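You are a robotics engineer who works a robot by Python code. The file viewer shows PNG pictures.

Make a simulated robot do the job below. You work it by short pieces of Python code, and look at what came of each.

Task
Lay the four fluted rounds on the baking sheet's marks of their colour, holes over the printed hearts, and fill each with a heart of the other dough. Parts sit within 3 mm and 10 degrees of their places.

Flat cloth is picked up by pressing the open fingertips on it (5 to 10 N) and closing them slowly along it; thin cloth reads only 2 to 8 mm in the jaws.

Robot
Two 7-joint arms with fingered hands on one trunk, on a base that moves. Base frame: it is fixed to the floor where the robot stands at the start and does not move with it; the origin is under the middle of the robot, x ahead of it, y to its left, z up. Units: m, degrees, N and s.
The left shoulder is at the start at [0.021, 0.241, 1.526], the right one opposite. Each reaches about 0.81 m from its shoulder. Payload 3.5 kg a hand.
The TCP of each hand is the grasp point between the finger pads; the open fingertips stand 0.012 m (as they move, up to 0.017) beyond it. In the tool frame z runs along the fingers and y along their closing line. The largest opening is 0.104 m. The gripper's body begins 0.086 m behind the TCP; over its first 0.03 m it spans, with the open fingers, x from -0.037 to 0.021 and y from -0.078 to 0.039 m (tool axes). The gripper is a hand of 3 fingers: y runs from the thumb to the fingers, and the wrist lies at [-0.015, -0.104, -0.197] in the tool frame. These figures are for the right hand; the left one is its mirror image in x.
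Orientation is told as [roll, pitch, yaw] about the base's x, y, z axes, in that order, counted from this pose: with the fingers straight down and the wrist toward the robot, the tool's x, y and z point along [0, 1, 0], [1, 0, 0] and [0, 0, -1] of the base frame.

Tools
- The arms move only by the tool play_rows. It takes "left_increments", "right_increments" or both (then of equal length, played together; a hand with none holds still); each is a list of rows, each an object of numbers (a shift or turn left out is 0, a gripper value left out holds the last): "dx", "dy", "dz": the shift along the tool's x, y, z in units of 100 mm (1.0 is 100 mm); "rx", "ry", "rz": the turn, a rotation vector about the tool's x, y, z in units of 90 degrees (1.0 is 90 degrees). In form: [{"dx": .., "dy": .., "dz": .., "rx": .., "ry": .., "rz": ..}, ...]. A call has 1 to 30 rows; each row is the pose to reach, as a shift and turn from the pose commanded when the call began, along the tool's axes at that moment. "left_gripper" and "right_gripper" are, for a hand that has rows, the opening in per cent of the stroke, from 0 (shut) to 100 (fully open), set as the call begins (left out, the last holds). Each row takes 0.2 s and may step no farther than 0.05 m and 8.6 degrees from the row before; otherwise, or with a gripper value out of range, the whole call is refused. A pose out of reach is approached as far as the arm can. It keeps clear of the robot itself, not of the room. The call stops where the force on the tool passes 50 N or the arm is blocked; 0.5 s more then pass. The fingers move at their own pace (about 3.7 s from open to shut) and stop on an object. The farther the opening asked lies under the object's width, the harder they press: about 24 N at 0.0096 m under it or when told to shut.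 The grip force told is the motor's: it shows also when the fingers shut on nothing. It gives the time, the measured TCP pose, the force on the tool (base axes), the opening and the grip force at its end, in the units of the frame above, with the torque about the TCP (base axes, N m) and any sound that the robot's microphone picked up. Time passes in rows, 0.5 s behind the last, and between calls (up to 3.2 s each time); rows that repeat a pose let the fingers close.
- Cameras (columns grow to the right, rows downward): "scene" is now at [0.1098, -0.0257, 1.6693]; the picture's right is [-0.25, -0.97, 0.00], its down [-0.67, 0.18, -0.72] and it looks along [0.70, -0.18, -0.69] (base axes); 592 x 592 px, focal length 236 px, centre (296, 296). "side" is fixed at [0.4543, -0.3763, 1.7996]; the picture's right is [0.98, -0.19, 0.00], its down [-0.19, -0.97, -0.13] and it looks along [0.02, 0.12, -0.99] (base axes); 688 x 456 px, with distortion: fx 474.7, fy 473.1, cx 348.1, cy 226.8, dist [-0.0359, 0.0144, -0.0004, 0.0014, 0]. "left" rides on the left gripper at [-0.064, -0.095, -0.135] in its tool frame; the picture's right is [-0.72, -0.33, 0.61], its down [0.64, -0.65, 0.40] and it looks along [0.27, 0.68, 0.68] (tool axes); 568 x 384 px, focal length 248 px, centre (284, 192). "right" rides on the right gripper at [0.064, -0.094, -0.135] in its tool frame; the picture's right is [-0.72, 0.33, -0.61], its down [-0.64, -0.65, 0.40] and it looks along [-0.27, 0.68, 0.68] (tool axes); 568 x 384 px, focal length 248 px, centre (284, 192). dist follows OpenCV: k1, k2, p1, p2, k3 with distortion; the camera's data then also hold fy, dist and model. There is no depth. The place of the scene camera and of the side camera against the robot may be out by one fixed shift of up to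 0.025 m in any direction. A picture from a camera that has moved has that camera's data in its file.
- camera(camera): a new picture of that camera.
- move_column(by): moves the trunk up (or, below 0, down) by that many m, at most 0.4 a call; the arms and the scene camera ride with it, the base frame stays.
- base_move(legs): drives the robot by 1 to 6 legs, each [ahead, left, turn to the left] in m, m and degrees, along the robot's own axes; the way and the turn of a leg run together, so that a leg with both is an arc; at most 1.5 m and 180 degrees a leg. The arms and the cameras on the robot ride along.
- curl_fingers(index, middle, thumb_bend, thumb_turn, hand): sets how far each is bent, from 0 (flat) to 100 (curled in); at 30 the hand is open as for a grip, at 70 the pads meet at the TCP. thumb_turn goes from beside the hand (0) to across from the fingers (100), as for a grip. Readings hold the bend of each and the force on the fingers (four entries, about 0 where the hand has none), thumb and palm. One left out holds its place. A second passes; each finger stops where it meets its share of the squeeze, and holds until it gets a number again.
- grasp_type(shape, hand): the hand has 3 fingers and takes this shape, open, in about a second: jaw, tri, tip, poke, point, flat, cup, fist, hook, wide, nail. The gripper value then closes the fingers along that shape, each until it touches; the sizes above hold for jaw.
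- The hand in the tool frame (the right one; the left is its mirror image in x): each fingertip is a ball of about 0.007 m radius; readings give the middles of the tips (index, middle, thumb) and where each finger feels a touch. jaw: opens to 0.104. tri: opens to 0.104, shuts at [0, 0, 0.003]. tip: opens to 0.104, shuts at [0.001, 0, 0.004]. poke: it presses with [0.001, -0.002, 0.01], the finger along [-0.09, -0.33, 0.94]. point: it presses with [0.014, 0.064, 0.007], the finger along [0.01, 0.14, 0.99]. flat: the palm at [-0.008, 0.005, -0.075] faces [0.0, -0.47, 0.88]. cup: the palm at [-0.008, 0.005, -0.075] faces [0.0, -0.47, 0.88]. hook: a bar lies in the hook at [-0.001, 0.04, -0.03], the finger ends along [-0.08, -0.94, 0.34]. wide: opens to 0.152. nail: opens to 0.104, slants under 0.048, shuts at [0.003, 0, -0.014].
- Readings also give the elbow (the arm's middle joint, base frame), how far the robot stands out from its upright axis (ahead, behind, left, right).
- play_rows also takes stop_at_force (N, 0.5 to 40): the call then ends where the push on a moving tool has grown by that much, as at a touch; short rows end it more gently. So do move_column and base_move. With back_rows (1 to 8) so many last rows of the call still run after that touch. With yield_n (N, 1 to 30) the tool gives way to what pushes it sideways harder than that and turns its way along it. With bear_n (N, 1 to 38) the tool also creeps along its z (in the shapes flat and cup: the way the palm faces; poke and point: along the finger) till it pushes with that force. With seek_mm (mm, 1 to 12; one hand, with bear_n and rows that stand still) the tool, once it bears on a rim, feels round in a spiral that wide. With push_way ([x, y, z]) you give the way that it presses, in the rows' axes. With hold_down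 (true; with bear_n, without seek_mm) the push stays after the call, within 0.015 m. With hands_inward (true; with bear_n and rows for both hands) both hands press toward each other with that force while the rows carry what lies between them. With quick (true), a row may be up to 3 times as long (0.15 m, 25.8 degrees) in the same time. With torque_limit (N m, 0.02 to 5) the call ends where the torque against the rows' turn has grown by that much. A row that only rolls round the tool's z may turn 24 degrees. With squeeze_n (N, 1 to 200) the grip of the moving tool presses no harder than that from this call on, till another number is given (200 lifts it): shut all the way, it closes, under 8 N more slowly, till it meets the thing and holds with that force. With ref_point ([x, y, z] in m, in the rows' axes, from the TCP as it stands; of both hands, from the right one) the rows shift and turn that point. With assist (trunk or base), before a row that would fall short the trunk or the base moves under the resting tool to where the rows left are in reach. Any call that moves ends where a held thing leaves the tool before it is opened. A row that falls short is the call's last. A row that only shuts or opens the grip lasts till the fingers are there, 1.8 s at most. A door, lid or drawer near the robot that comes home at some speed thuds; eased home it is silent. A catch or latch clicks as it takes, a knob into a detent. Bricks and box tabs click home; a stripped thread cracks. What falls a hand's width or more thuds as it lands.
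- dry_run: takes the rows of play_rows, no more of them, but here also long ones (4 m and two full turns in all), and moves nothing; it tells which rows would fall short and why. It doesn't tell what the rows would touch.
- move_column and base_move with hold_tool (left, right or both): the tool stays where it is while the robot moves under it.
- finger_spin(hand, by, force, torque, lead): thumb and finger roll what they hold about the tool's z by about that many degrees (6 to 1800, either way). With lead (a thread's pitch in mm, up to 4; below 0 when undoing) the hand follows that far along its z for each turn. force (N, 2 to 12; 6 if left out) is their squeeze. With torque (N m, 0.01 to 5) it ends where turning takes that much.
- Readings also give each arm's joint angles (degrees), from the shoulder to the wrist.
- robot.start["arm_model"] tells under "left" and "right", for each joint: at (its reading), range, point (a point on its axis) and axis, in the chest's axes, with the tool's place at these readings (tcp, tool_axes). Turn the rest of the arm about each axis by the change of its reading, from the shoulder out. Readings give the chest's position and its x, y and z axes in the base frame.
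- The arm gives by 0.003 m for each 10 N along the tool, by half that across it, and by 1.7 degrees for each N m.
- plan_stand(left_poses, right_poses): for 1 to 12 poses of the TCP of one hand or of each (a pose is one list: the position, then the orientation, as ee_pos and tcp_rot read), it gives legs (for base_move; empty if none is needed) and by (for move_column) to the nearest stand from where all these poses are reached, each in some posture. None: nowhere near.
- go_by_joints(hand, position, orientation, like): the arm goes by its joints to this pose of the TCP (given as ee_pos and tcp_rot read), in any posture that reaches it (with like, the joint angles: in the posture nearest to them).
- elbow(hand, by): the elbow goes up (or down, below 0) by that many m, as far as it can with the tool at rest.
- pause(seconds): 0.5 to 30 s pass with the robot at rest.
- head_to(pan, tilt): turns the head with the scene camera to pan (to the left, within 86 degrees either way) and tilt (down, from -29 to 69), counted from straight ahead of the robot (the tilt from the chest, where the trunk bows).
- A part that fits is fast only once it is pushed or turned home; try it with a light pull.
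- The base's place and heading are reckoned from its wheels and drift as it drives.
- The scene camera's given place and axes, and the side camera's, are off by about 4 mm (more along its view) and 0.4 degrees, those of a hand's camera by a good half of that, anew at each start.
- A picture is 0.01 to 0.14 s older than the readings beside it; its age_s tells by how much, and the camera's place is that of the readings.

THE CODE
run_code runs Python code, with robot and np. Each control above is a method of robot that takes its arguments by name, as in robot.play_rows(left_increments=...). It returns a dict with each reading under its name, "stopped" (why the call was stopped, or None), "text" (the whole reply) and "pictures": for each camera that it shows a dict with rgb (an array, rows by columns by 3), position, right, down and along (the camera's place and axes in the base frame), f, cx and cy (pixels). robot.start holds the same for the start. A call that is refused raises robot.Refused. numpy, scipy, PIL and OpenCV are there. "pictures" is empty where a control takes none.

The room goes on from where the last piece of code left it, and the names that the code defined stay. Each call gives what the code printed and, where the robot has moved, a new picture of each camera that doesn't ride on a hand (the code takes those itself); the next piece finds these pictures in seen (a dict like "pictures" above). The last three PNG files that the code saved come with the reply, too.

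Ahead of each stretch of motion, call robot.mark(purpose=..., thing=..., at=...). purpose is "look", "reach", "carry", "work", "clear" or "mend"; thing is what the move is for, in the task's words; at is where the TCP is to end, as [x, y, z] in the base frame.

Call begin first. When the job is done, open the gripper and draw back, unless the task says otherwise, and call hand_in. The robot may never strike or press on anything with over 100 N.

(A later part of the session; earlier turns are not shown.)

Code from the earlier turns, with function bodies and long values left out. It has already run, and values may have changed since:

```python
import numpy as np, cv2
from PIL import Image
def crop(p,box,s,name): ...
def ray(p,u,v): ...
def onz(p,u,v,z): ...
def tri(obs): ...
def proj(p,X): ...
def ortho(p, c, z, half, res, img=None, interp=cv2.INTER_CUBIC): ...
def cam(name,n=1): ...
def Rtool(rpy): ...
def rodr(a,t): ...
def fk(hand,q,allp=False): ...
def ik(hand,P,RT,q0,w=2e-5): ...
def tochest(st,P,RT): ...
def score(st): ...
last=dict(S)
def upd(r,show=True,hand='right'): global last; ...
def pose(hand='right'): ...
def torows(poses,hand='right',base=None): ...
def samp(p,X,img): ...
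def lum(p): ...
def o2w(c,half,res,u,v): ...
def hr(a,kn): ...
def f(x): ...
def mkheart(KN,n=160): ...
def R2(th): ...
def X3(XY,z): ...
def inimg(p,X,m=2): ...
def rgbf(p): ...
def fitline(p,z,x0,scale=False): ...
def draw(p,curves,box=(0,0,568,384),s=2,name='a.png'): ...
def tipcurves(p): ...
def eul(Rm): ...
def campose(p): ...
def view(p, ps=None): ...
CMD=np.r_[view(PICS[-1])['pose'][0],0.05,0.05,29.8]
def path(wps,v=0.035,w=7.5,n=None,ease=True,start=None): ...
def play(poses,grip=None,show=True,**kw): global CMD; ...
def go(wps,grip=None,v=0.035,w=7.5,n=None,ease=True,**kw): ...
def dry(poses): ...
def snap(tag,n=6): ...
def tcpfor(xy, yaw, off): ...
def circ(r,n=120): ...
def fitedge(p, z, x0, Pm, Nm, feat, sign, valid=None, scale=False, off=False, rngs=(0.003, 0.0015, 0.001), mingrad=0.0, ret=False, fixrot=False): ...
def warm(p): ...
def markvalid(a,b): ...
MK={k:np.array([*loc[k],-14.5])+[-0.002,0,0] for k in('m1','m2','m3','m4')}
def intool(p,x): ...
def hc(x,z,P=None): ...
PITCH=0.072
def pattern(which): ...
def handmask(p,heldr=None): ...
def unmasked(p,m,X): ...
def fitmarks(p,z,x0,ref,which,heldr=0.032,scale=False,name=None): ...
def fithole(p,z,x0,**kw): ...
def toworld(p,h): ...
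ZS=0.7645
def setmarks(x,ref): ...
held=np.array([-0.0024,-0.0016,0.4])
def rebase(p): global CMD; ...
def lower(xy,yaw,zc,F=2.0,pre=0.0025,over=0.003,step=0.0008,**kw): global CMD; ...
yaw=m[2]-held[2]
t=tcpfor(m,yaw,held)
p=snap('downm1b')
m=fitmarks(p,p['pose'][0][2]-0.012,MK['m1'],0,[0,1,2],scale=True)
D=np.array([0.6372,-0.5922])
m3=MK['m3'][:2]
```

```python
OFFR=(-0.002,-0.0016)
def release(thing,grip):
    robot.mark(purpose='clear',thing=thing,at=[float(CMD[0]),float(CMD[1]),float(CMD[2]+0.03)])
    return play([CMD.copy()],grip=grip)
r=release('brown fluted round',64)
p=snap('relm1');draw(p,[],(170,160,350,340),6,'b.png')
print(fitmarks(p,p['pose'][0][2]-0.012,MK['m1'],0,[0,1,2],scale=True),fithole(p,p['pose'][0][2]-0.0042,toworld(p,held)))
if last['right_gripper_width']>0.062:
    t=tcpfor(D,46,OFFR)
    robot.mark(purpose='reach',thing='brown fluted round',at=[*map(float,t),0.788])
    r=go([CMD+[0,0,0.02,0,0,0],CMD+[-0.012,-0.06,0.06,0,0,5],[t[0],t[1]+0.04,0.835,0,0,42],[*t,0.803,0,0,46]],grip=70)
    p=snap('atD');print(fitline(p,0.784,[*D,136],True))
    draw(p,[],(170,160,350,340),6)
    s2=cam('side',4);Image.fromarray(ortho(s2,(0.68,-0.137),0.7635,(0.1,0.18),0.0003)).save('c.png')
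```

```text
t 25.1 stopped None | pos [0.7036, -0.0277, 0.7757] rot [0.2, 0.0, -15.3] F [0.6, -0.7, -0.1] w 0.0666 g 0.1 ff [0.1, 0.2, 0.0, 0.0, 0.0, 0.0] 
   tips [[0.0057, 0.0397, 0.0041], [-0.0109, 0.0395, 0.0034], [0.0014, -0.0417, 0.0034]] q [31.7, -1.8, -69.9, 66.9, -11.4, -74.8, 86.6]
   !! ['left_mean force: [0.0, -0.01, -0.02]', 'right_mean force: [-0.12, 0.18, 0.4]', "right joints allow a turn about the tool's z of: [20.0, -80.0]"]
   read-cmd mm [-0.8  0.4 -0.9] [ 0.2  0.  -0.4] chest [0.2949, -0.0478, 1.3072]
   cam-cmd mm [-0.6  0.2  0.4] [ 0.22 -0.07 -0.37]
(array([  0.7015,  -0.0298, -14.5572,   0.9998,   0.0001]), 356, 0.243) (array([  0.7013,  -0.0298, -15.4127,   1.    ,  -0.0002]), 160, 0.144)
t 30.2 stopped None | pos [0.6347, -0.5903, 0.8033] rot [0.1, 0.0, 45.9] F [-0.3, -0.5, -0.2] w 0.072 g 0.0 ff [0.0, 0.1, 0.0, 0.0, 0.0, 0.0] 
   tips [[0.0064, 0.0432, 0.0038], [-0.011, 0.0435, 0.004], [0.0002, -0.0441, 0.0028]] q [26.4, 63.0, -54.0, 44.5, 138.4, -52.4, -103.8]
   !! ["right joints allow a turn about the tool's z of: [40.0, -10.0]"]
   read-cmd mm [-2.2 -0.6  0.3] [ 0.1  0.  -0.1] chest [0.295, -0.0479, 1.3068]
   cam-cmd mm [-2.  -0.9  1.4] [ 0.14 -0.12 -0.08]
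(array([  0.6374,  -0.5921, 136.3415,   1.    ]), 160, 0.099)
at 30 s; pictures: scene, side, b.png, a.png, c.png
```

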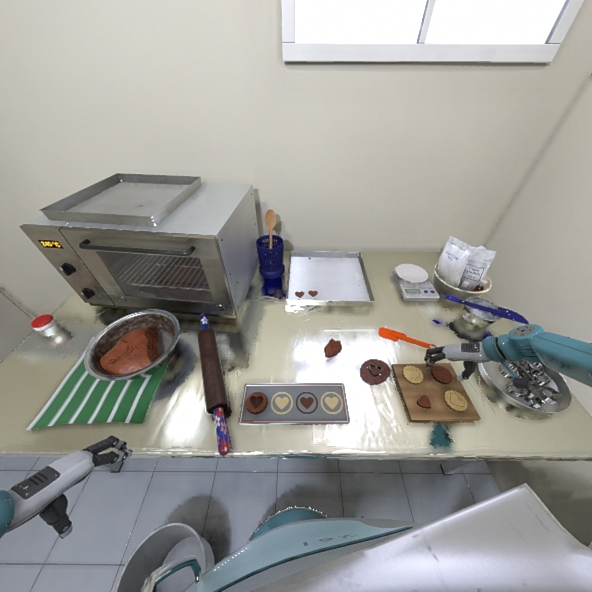

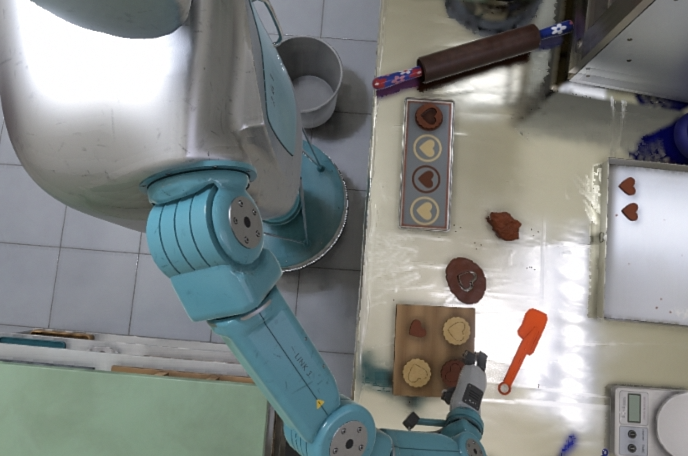

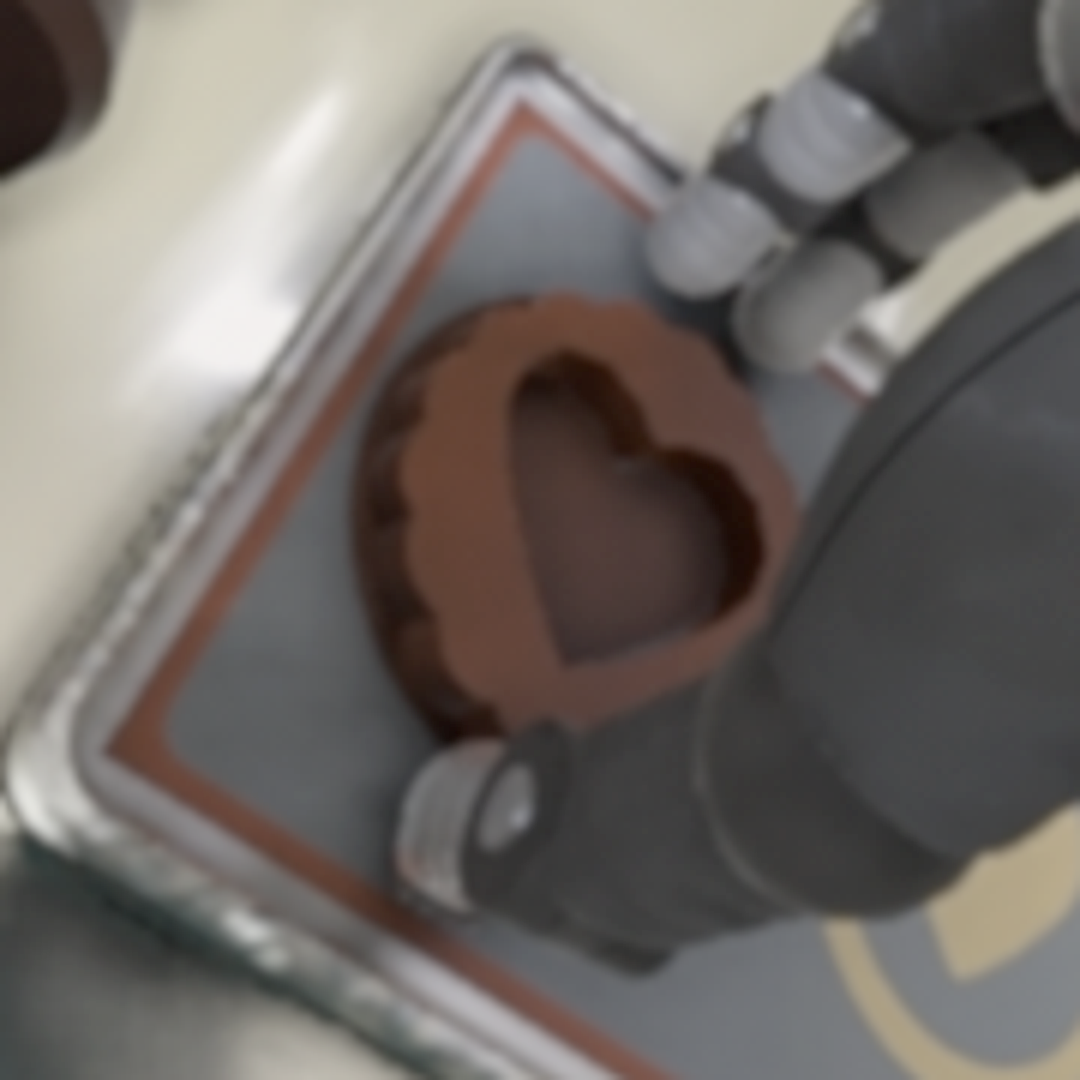

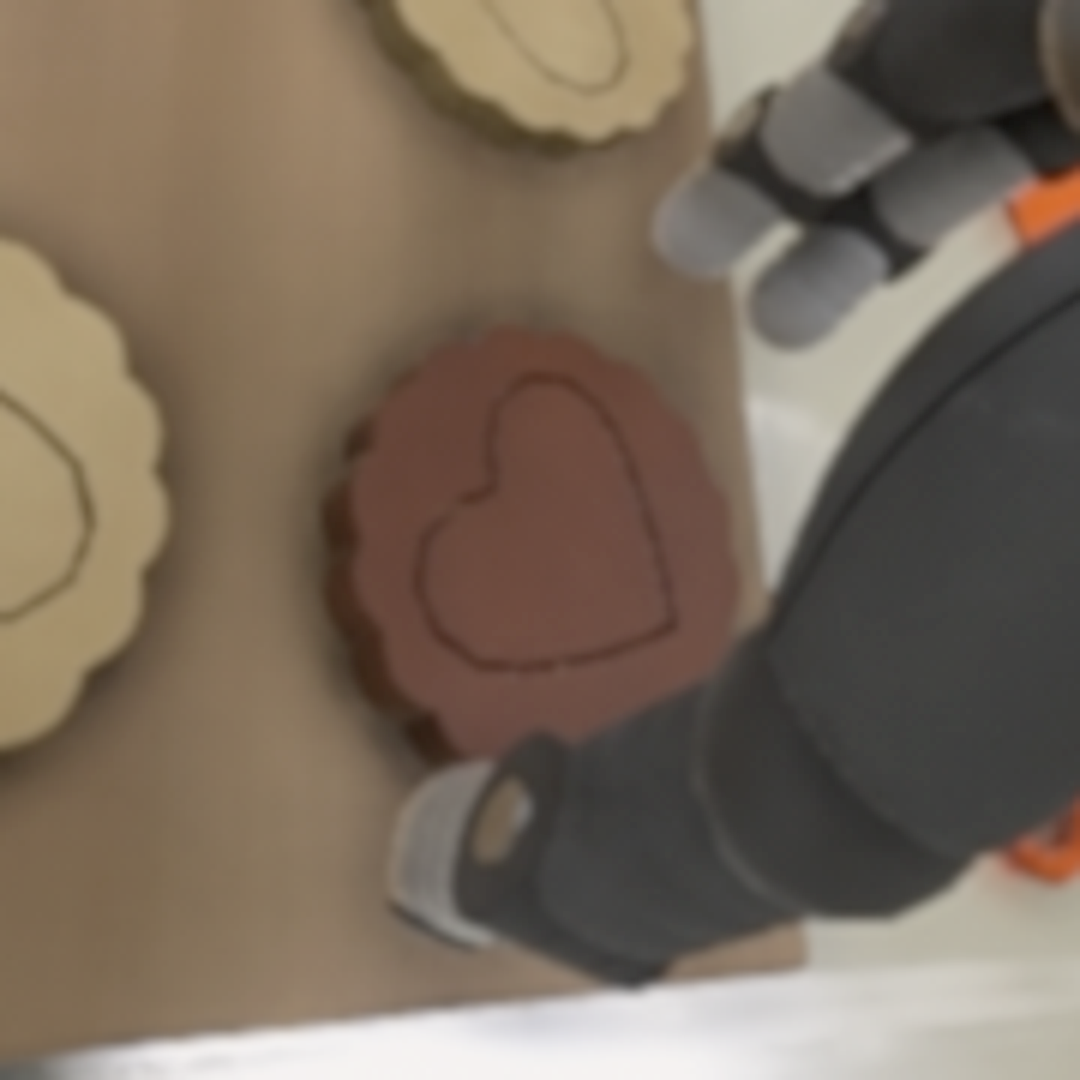

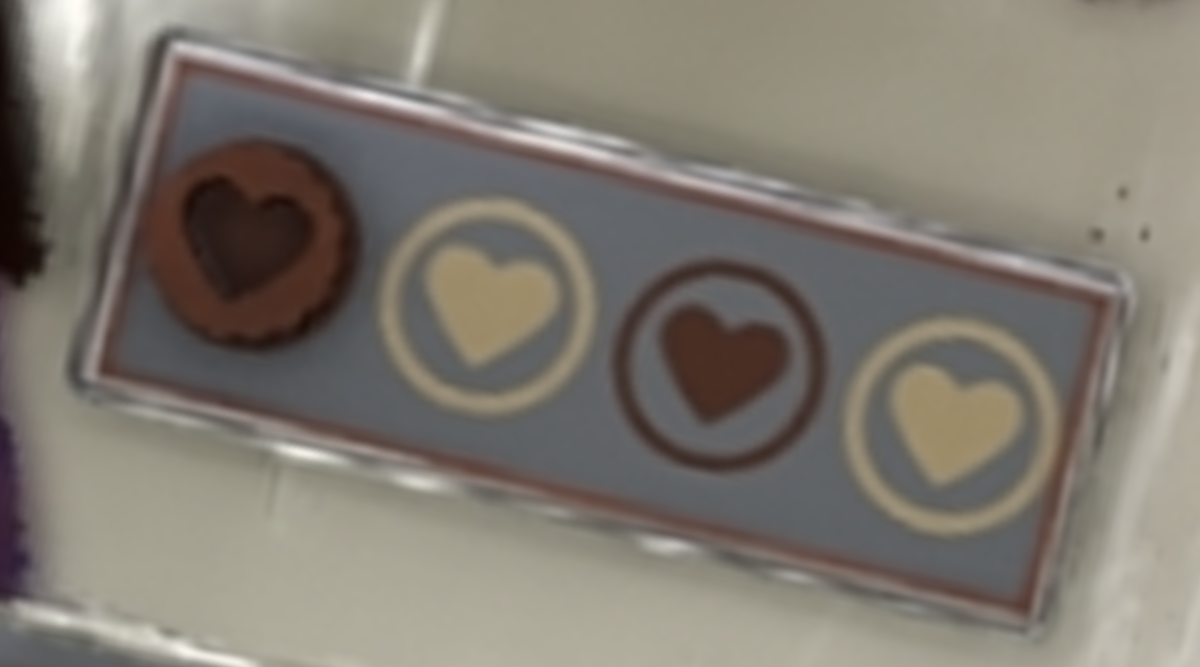

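```python
ZT=0.784
def shiftz(p,dz): return view(p,(p['pose'][0]+[0,0,dz],p['pose'][1]))
def measround(p,x0):
    for i in range(2):
        x,n,e=fitline(p,ZT,x0,True);p=shiftz(p,(p['position'][2]-ZT)*(1/x[3]-1));x0=x
    x,n,e=fitline(p,ZT,x0);print('   round',x,n,e,'tcp z',p['pose'][0][2]);return p,x
def pickround(p,x0,tag,thing,mk):
    global held,hz
    p,x=measround(p,x0);rebase(p)
    yaw=x[2]-22.5*round((x[2]-CMD[5])/22.5);t=tcpfor(x,yaw,OFFR)
    r=go([[*t,0.796,0,0,yaw],[*t,0.7884,0,0,yaw]],v=0.005,ease=False)
    r=play([CMD.copy()],grip=0,squeeze_n=4)
    p=snap('grip'+tag);p,x=measround(p,x);held=intool(p,x);hz=p['pose'][0][2]-ZT;print('   held',held,hz)
    if last['right_grasp_force']<3 or last['right_gripper_width']<0.05: print('NO GRIP');return p
    robot.mark(purpose='carry',thing=thing,at=[float(MK[mk][0]),float(MK[mk][1]),0.776])
    c=CMD.copy();r=play([c+[0,0,dz,0,0,0] for dz in (0.002,0.005,0.008,0.012,0.019,0.028)])
    return snap('lift'+tag)
p=pickround(p,[*D,136],'D','brown fluted round','m3')
draw(p,[],(170,160,350,340),6)
```

```text
round [  0.6373  -0.5921 136.342    1.    ] 160 0.099 tcp z 0.8038221175198917
t 31.5 stopped None | pos [0.637, -0.589, 0.7877] rot [0.1, -0.2, 46.4] F [-0.6, 0.4, 3.0] w 0.072 g 0.0 ff [0.0, 2.8, 0.1, 0.0, 0.3, 0.0] 
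   tips [[0.0064, 0.0432, 0.0038], [-0.0103, 0.0418, 0.0029], [0.0002, -0.0441, 0.0028]] q [28.5, 58.2, -53.6, 36.5, 137.2, -55.2, -107.3]
   !! ['right_touch: [-, [-0.0093, 0.0421, 0.0125], [0.0042, -0.0495, 0.0108]]', "right joints allow a turn about the tool's z of: [50.0, -10.0]"]
   read-cmd mm [-0.   0.6 -0.7] [ 0.1 -0.2  0.1] chest [0.2948, -0.0476, 1.3068]
t 33.3 stopped None | pos [0.6384, -0.5883, 0.7874] rot [0.1, -0.2, 46.4] F [0.6, 0.4, 2.9] w 0.0517 g 4.4 ff [4.6, 2.4, 0.0, 0.0, 3.5, 0.1] 
   tips [[0.0058, 0.032, 0.0035], [-0.0103, 0.0299, 0.0043], [0.0002, -0.0378, 0.0031]] q [28.5, 58.3, -53.5, 36.5, 137.3, -55.2, -107.1]
   !! ['left_mean force: [-0.01, -0.07, 0.0]', 'right_mean force: [0.16, 0.12, 3.3]', 'right_touch: [[0.0073, 0.0286, 0.0084], [-0.0092, 0.0261, 0.0071], [0.0006, -0.0321, 0.0026]]', "right joints allow a turn about the tool's z of: [50.0, -10.0]"]
   read-cmd mm [ 1.4  1.3 -1. ] [ 0.1 -0.2  0.1] chest [0.2949, -0.0475, 1.3068]
   cam-cmd mm [ 0.9 -0.  -0.8] [ 0.1  -0.2  -0.12]
   round [  0.6382  -0.5912 136.2706   1.    ] 158 0.098 tcp z 0.7882741102960678
   held [-0.0016 -0.0016 89.9607] 0.0042741102960677235
t 35.0 stopped None | pos [0.6363, -0.5884, 0.8147] rot [0.2, 0.1, 46.3] F [0.1, 0.0, -1.0] w 0.051 g 3.8 ff [2.7, 1.5, 0.0, 0.1, 4.1, 0.0] 
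   tips [[0.0055, 0.0293, 0.0041], [-0.0111, 0.0292, 0.004], [0.0002, -0.0378, 0.0031]] q [26.0, 64.8, -53.1, 47.7, 137.1, -52.0, -101.7]
   !! ['right_touch: [[0.0043, 0.0249, 0.0038], [-0.0105, 0.0242, 0.0041], [-0.0004, -0.0318, 0.0028]]', "right joints allow a turn about the tool's z of: [40.0, -20.0]"]
   read-cmd mm [-0.7  1.2 -1.7] [ 0.2  0.1 -0. ] chest [0.295, -0.0478, 1.3068]
   cam-cmd mm [-1.1  0.3 -3.5] [ 0.06 -0.09 -0.08]
at 35 s; pictures: scene, side, a.png
```

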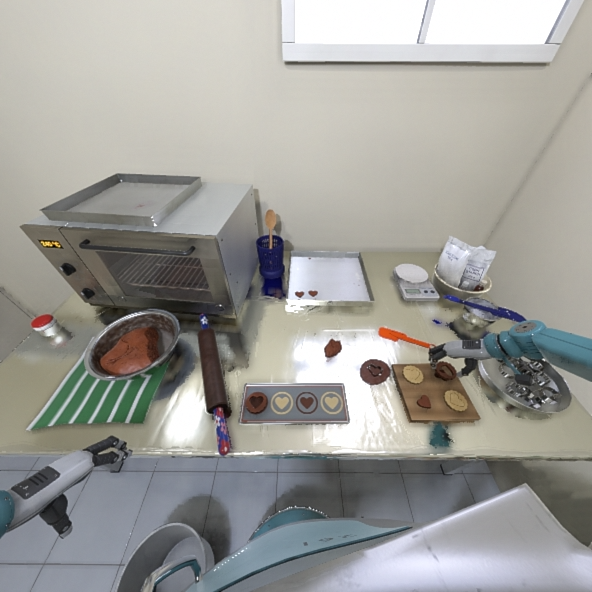

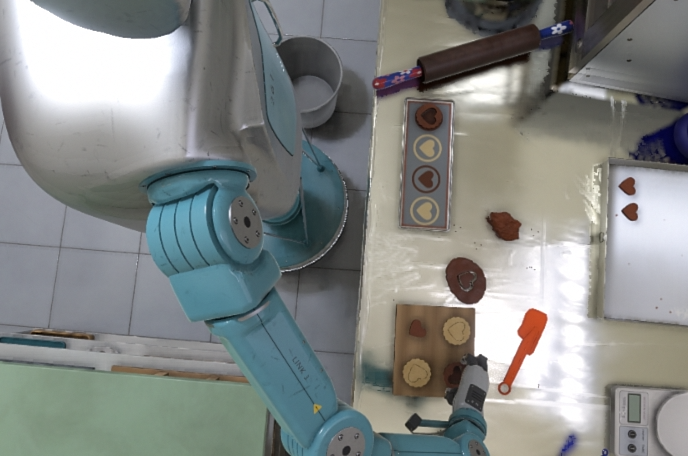

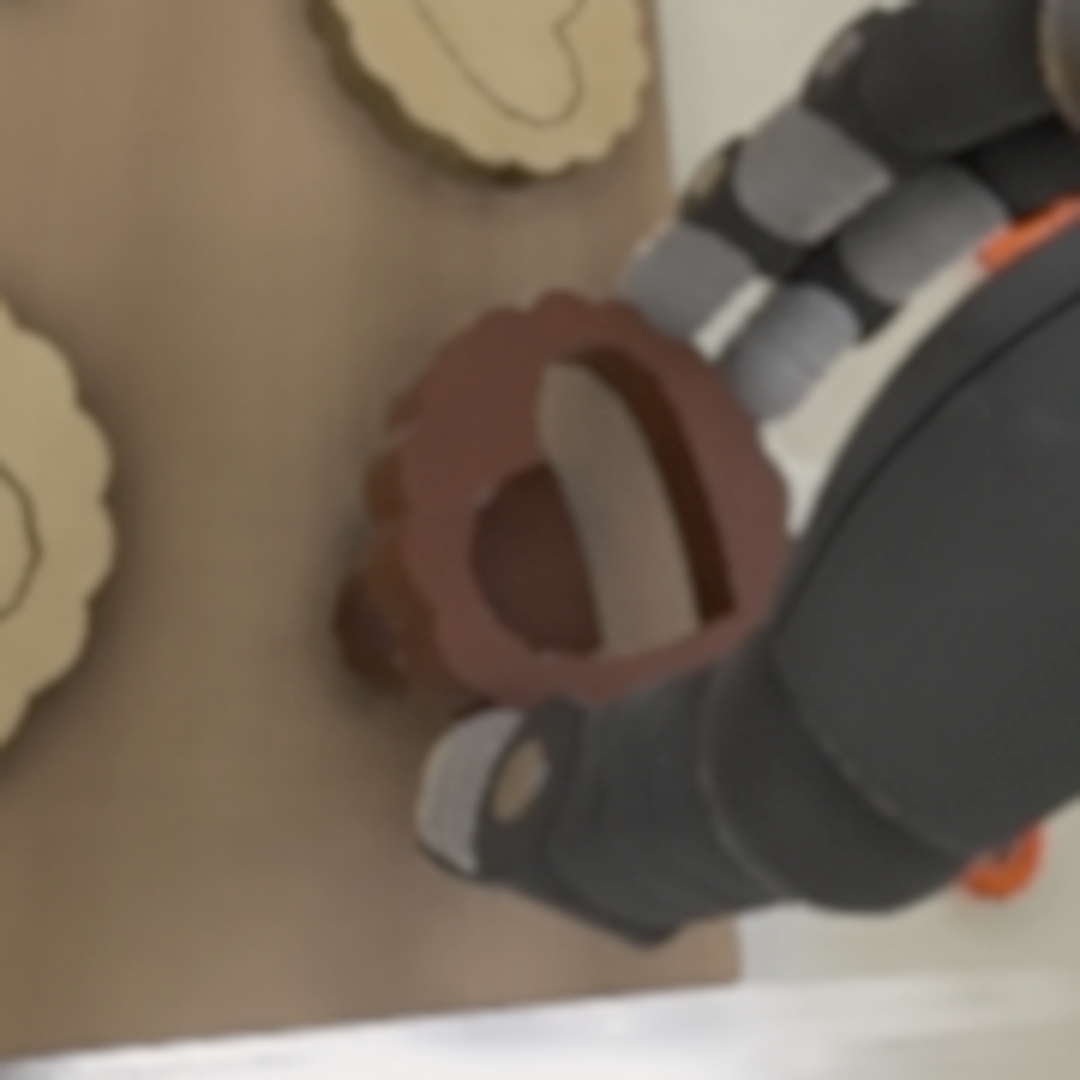

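```python
a=fithole(p,p['pose'][0][2]-hz,toworld(p,held));print(intool(p,a[0]),a[1:])
yaw=-14.5-held[2];t=tcpfor(MK['m3'],yaw,held)
PA=path([[0.632,-0.45,0.84,0,0,-5],[*(t+[-0.003,-0.012]),0.815,0,0,yaw+3],[*t,0.792,0,0,yaw]],w=8);print(len(PA))
r=play(PA)
def overmark(tag,i,which):
    global held
    p=snap(tag);k=('m1','m2','m3','m4')[i];x=MK[k]
    for it in range(2):
        x=fitmarks(p,ZS,x,i,which,scale=True)[0];p=shiftz(p,(p['position'][2]-ZS)*(1/x[3]-1))
    m=fitmarks(p,ZS,x,i,which);a=fithole(p,p['pose'][0][2]-hz,toworld(p,held))
    print('   mark',m,'tcp',p['pose'][0],'\n   hole',intool(p,a[0]),a[1:],'hole-mark',(a[0]-m[0])[:3])
    Pm,Nm=pattern(which);draw(p,[(hc(m[0],ZS,Pm+[0,PITCH*i]),(0,255,0)),(hc(a[0],p['pose'][0][2]-hz),(255,255,0))],(130,110,430,384),4)
    return p,m[0],a[0]
p,m,a=overmark('overm3',2,[1,2,3])
```

```text
[-0.0015 -0.0021 90.2465] (159, 0.18)
22
t 40.1 stopped None | pos [0.6542, -0.2471, 0.8276] rot [0.0, 0.1, -81.1] F [-0.4, 0.4, -0.5] w 0.0519 g 3.9 ff [2.8, 1.9, 0.0, 0.0, 4.4, 0.0] 
   tips [[0.0063, 0.0289, 0.0042], [-0.0111, 0.0292, 0.004], [-0.001, -0.0396, 0.0029]] q [7.9, -4.6, -21.9, 93.1, -40.0, -104.7, 95.0]
   !! ['right_touch: [[0.0054, 0.0239, 0.0037], [-0.01, 0.0229, 0.0037], [-0.0011, -0.0327, 0.004]]', "right hand out of reach, approached as far as the arm can: row 18 (row 18: the arm would meet the robot's body; short by 0.01 m and 3.0 degrees)", "right joints allow a turn about the tool's z of: [0.0, -320.0]"]
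   read-cmd mm [-13.3 -74.2  35.6] [ 0.   0.1 23.4] chest [0.2948, -0.0479, 1.3072]
   cam-cmd mm [-14.5 -74.9  35.9] [ 0.15  0.   23.28]
   mark (array([  0.6636,  -0.1692, -14.5343,   1.    ,   0.0002]), 333, 0.198) tcp [ 0.6536 -0.2474  0.8282] 
   hole [-0.0021 -0.0026 90.9944] (159, 0.128) hole-mark [-0.0125 -0.0759 24.3879]
at 40 s; pictures: scene, side, a.png
```

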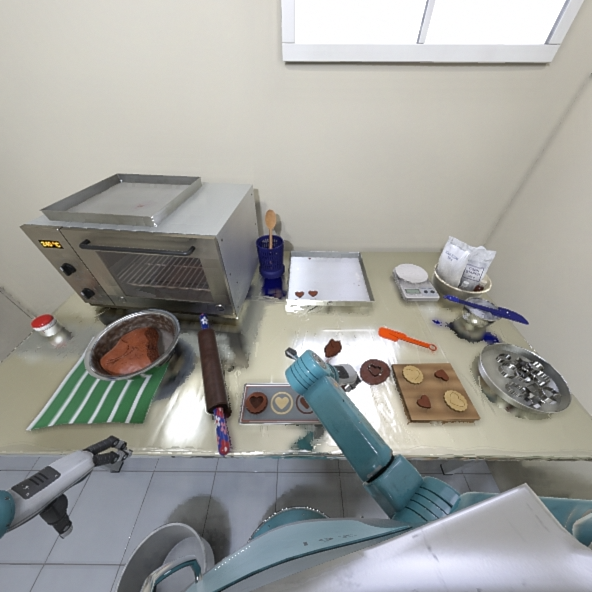

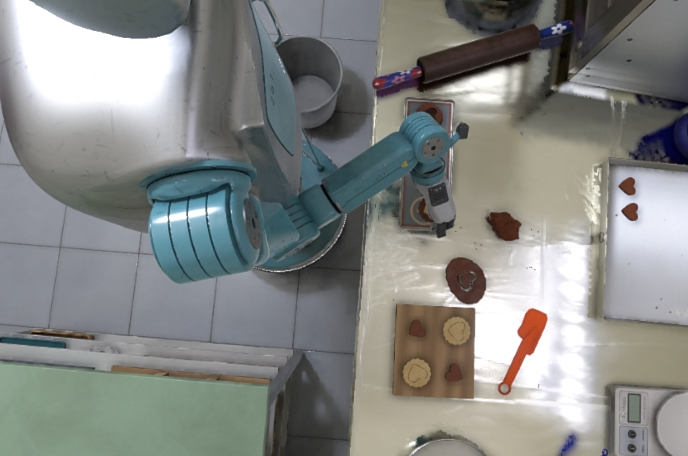

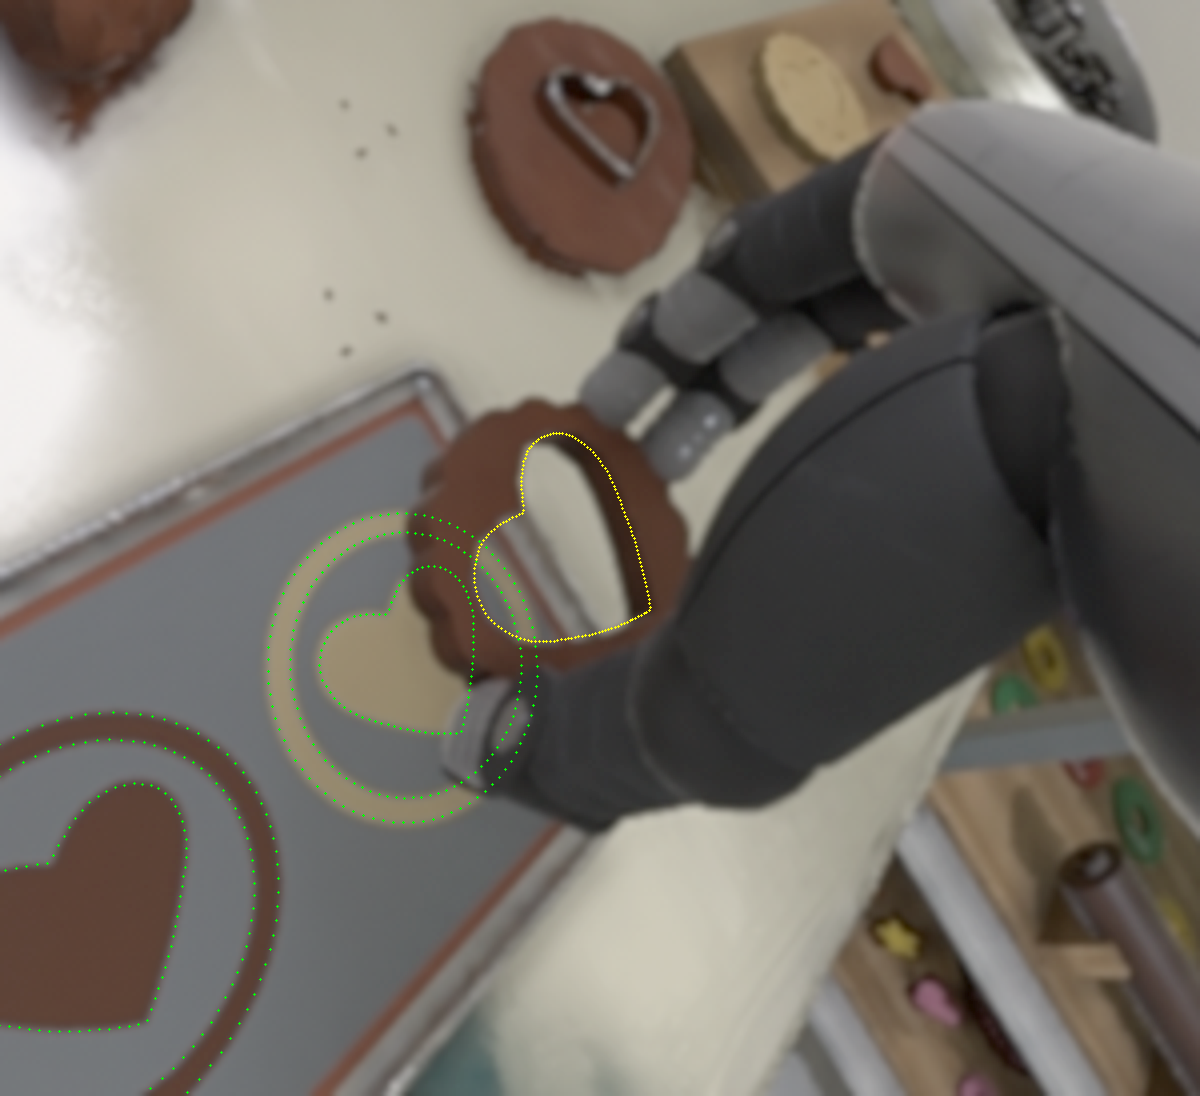

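```python
print(last['text'])
rebase(p);dry([CMD]);print(CMD[:3]+np.array(last['right_fingertips'])@Rtool(CMD[3:]).T)
held=intool(p,a);yaw=m[2]-held[2];t=tcpfor(m,yaw,held)
PA=path([[*(t+[-0.002,-0.01]),0.808,0,0,yaw+3],[*t,0.792,0,0,yaw]],v=0.02,w=5);print(len(PA));dry(PA)
dry(list(PA)+[[*t,0.776,0,0,yaw]])
```

```text
time_s: 40.1
left_ee_pos: [0.5635, 0.264, 0.9048]
left_tcp_rot: [-0.1, 0.0, -34.8]
left_ft_force: [0.2, 0.0, -0.4]
left_ft_torque: [0.03, -0.01, -0.02]
left_gripper_width: 0.1036
left_grasp_force: 0.1
left_shape: jaw
left_bend: [30.0, 30.0, 30.0, 97.0]
left_finger forces: [0.1, 0.0, 0.1, 0.0, 0.0, 0.0]
left_fingertips: [[-0.0058, 0.0576, 0.0023], [0.0109, 0.0591, 0.0046], [0.0004, -0.0591, 0.0012]]
left_joint angles: [4.5, 88.1, -50.4, 128.7, 24.2, -21.6, 40.2]
left_elbow: [0.3298, 0.4966, 1.2772]
right_ee_pos: [0.6542, -0.2471, 0.8276]
right_tcp_rot: [0.0, 0.1, -81.1]
right_ft_force: [-0.4, 0.4, -0.5]
right_ft_torque: [-0.04, 0.02, 0.01]
right_gripper_width: 0.0519
right_grasp_force: 3.9
right_shape: jaw
right_bend: [53.0, 53.0, 47.0, 100.0]
right_finger forces: [2.8, 1.9, 0.0, 0.0, 4.4, 0.0]
right_fingertips: [[0.0063, 0.0289, 0.0042], [-0.0111, 0.0292, 0.004], [-0.001, -0.0396, 0.0029]]
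right_touch: [[0.0054, 0.0239, 0.0037], [-0.01, 0.0229, 0.0037], [-0.0011, -0.0327, 0.004]]
right_joint angles: [7.9, -4.6, -21.9, 93.1, -40.0, -104.7, 95.0]
right_elbow: [0.3637, -0.2499, 1.012]
right hand out of reach, approached as far as the arm can: row 18 (row 18: the arm would meet the robot's body; short by 0.01 m and 3.0 degrees)
right joints allow a turn about the tool's z of: [0.0, -320.0]
trunk travel left (down, up): [-0.402, 0.353]
robot x, y, heading: [0.27, -0.0452, -0.1]
stands out: [0.446, 0.24, 0.607, 0.297]
chest position: [0.2948, -0.0479, 1.3072]
chest axes: [[0.9982, 0.0003, -0.0604], [-0.0003, 1.0, 0.0001], [0.0604, -0.0001, 0.9982]]
head pan, tilt: [-14.7, 43.7]
every row is in reach
right fingertips at the last pose, as now bent (base frame): [[0.664, -0.276, 0.823], [0.647, -0.278, 0.823], [0.647, -0.21, 0.824]]
[[ 0.6643 -0.275   0.824 ]
 [ 0.6471 -0.278   0.8242]
 [ 0.6465 -0.2084  0.8253]]
8
every row is in reach
right fingertips at the last pose, as now bent (base frame): [[0.663, -0.202, 0.787], [0.647, -0.198, 0.787], [0.675, -0.135, 0.788]]
every row is in reach
right fingertips at the last pose, as now bent (base frame): [[0.663, -0.202, 0.771], [0.647, -0.198, 0.771], [0.674, -0.135, 0.772]]
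at 40 s; pictures: scene, side
```

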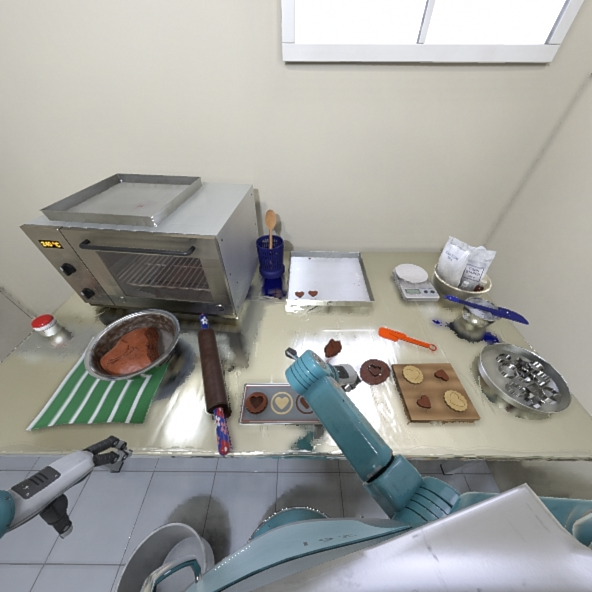

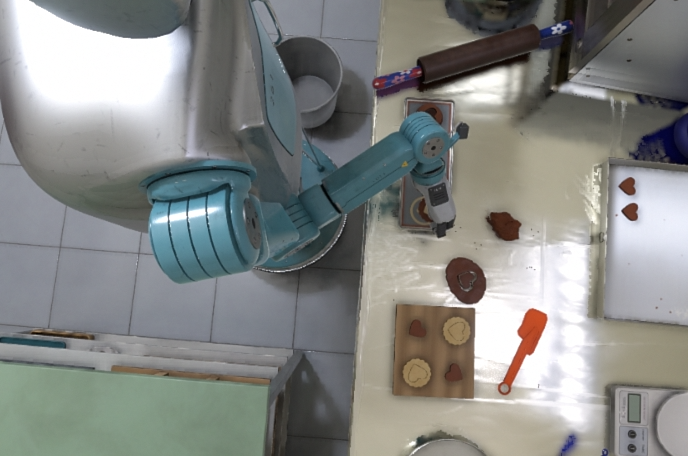

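```python
r=play(PA)
p,m,a=overmark('overm3b',2,[1,2,3])
```

```text
t 42.6 stopped None | pos [0.6666, -0.1725, 0.7907] rot [0.0, 0.0, -105.6] F [0.5, 0.0, 0.1] w 0.0517 g 4.2 ff [2.3, 2.0, 0.0, 0.1, 4.2, 0.0] 
   tips [[0.0058, 0.0297, 0.0036], [-0.0111, 0.0292, 0.004], [-0.0009, -0.0376, 0.0032]] q [26.6, -9.9, -33.6, 59.6, -19.9, -112.2, 136.0]
   !! ['right_touch: [[0.0057, 0.0243, 0.0041], [-0.0095, 0.0239, 0.0037], [0.0004, -0.0332, 0.0033]]', "right joints allow a turn about the tool's z of: [0.0, -170.0]"]
   read-cmd mm [ 1.7 -0.2 -1.3] [ 0.   0.  -0.1] chest [0.295, -0.0479, 1.3069]
   cam-cmd mm [0.8 1.5 0.1] [-0.07 -0.09 -0.11]
   mark (array([  0.6636,  -0.1682, -14.4204,   1.    ,   0.0004]), 306, 0.152) tcp [ 0.6662 -0.1717  0.7925] 
   hole [-0.0022 -0.0022 91.2467] (160, 0.179) hole-mark [ 0.001  -0.0008  0.0459]
at 43 s; pictures: scene, side, a.png
```

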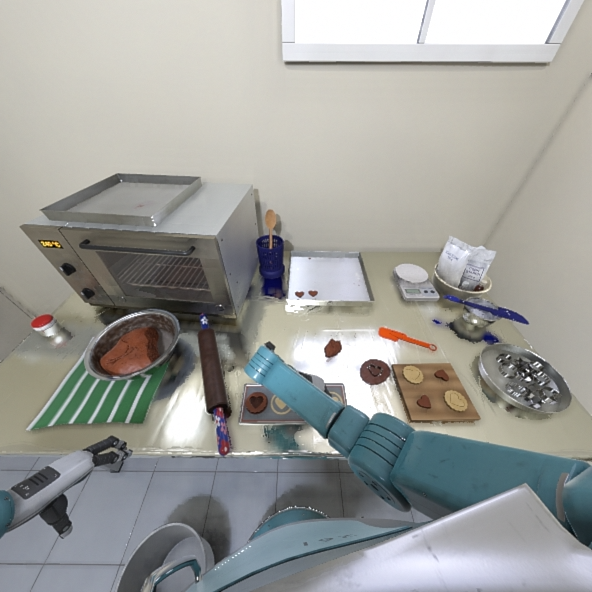

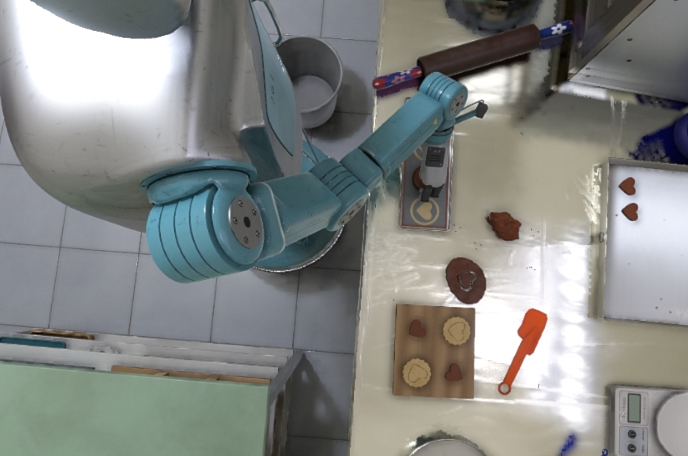

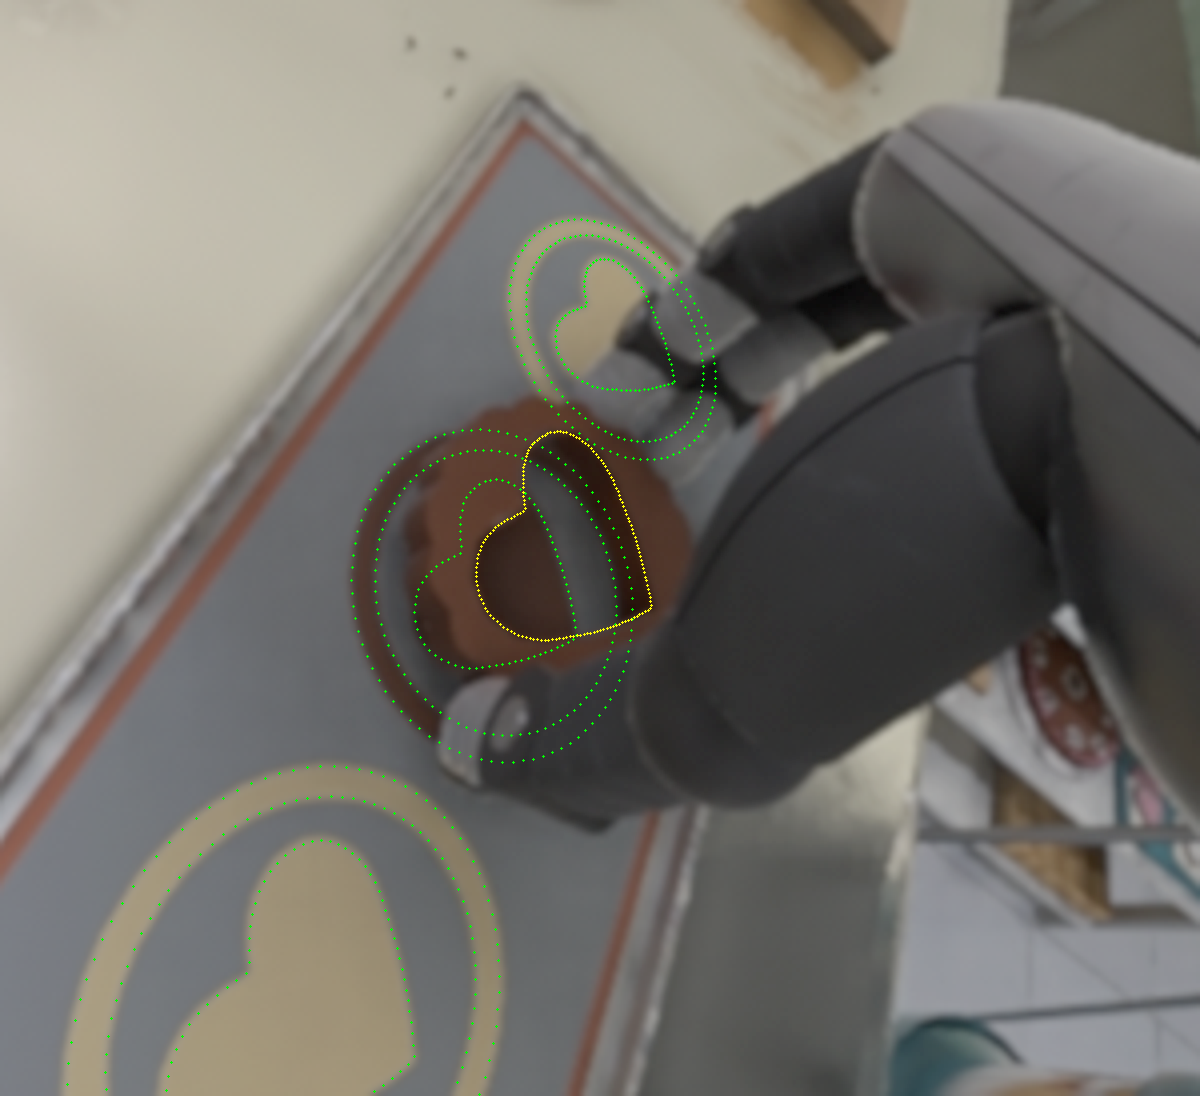

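```python
rebase(p);held=intool(p,a);yaw=m[2]-held[2];t=tcpfor(m,yaw,held)
r=lower(t,yaw,0.7762)
p,m,a=overmark('downm3',2,[1,2,3]);draw(p,[],(170,160,350,340),6,'b.png')
```

```text
t 44.2 stopped stopped in row 6 (right hand): the force on the tool changed by as much as was asked; the commanded pose now lies on the row's line, as far along as the tool got | pos [0.6636, -0.1709, 0.7758] rot [0.0, 0.0, -105.6] F [1.3, 0.5, 1.1] w 0.0516 g 3.8 ff [2.6, 2.1, 0.0, 0.0, 4.3, 0.0] 
   tips [[0.0058, 0.0297, 0.0036], [-0.0111, 0.0292, 0.004], [-0.0002, -0.0386, 0.0029]] q [29.3, -7.6, -40.6, 55.4, -11.0, -110.0, 141.5]
   !! ['right_touch: [[0.005, 0.0248, 0.0055], [-0.01, 0.0235, 0.004], [0.0006, -0.0336, 0.0023]]', "right joints allow a turn about the tool's z of: [50.0, -170.0]", "stopped in row 6 (right hand): the force on the tool changed by as much as was asked; the commanded pose now lies on the row's line, as far along as the tool got"]
   read-cmd mm [-1.5 -0.   1.9] [0.  0.  0.1] chest [0.2949, -0.0478, 1.307]
   cam-cmd mm [-1.3  0.2  0.5] [-0.    0.05  0.03]
   mark (array([  0.6627,  -0.1678, -14.4331,   1.    ,   0.0005]), 259, 0.145) tcp [ 0.6637 -0.1708  0.7778] 
   hole [-0.0021 -0.0023 90.494 ] (160, 0.14) hole-mark [-0.0004 -0.0002 -0.6939]
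at 44 s; pictures: scene, side, a.png, b.png
```

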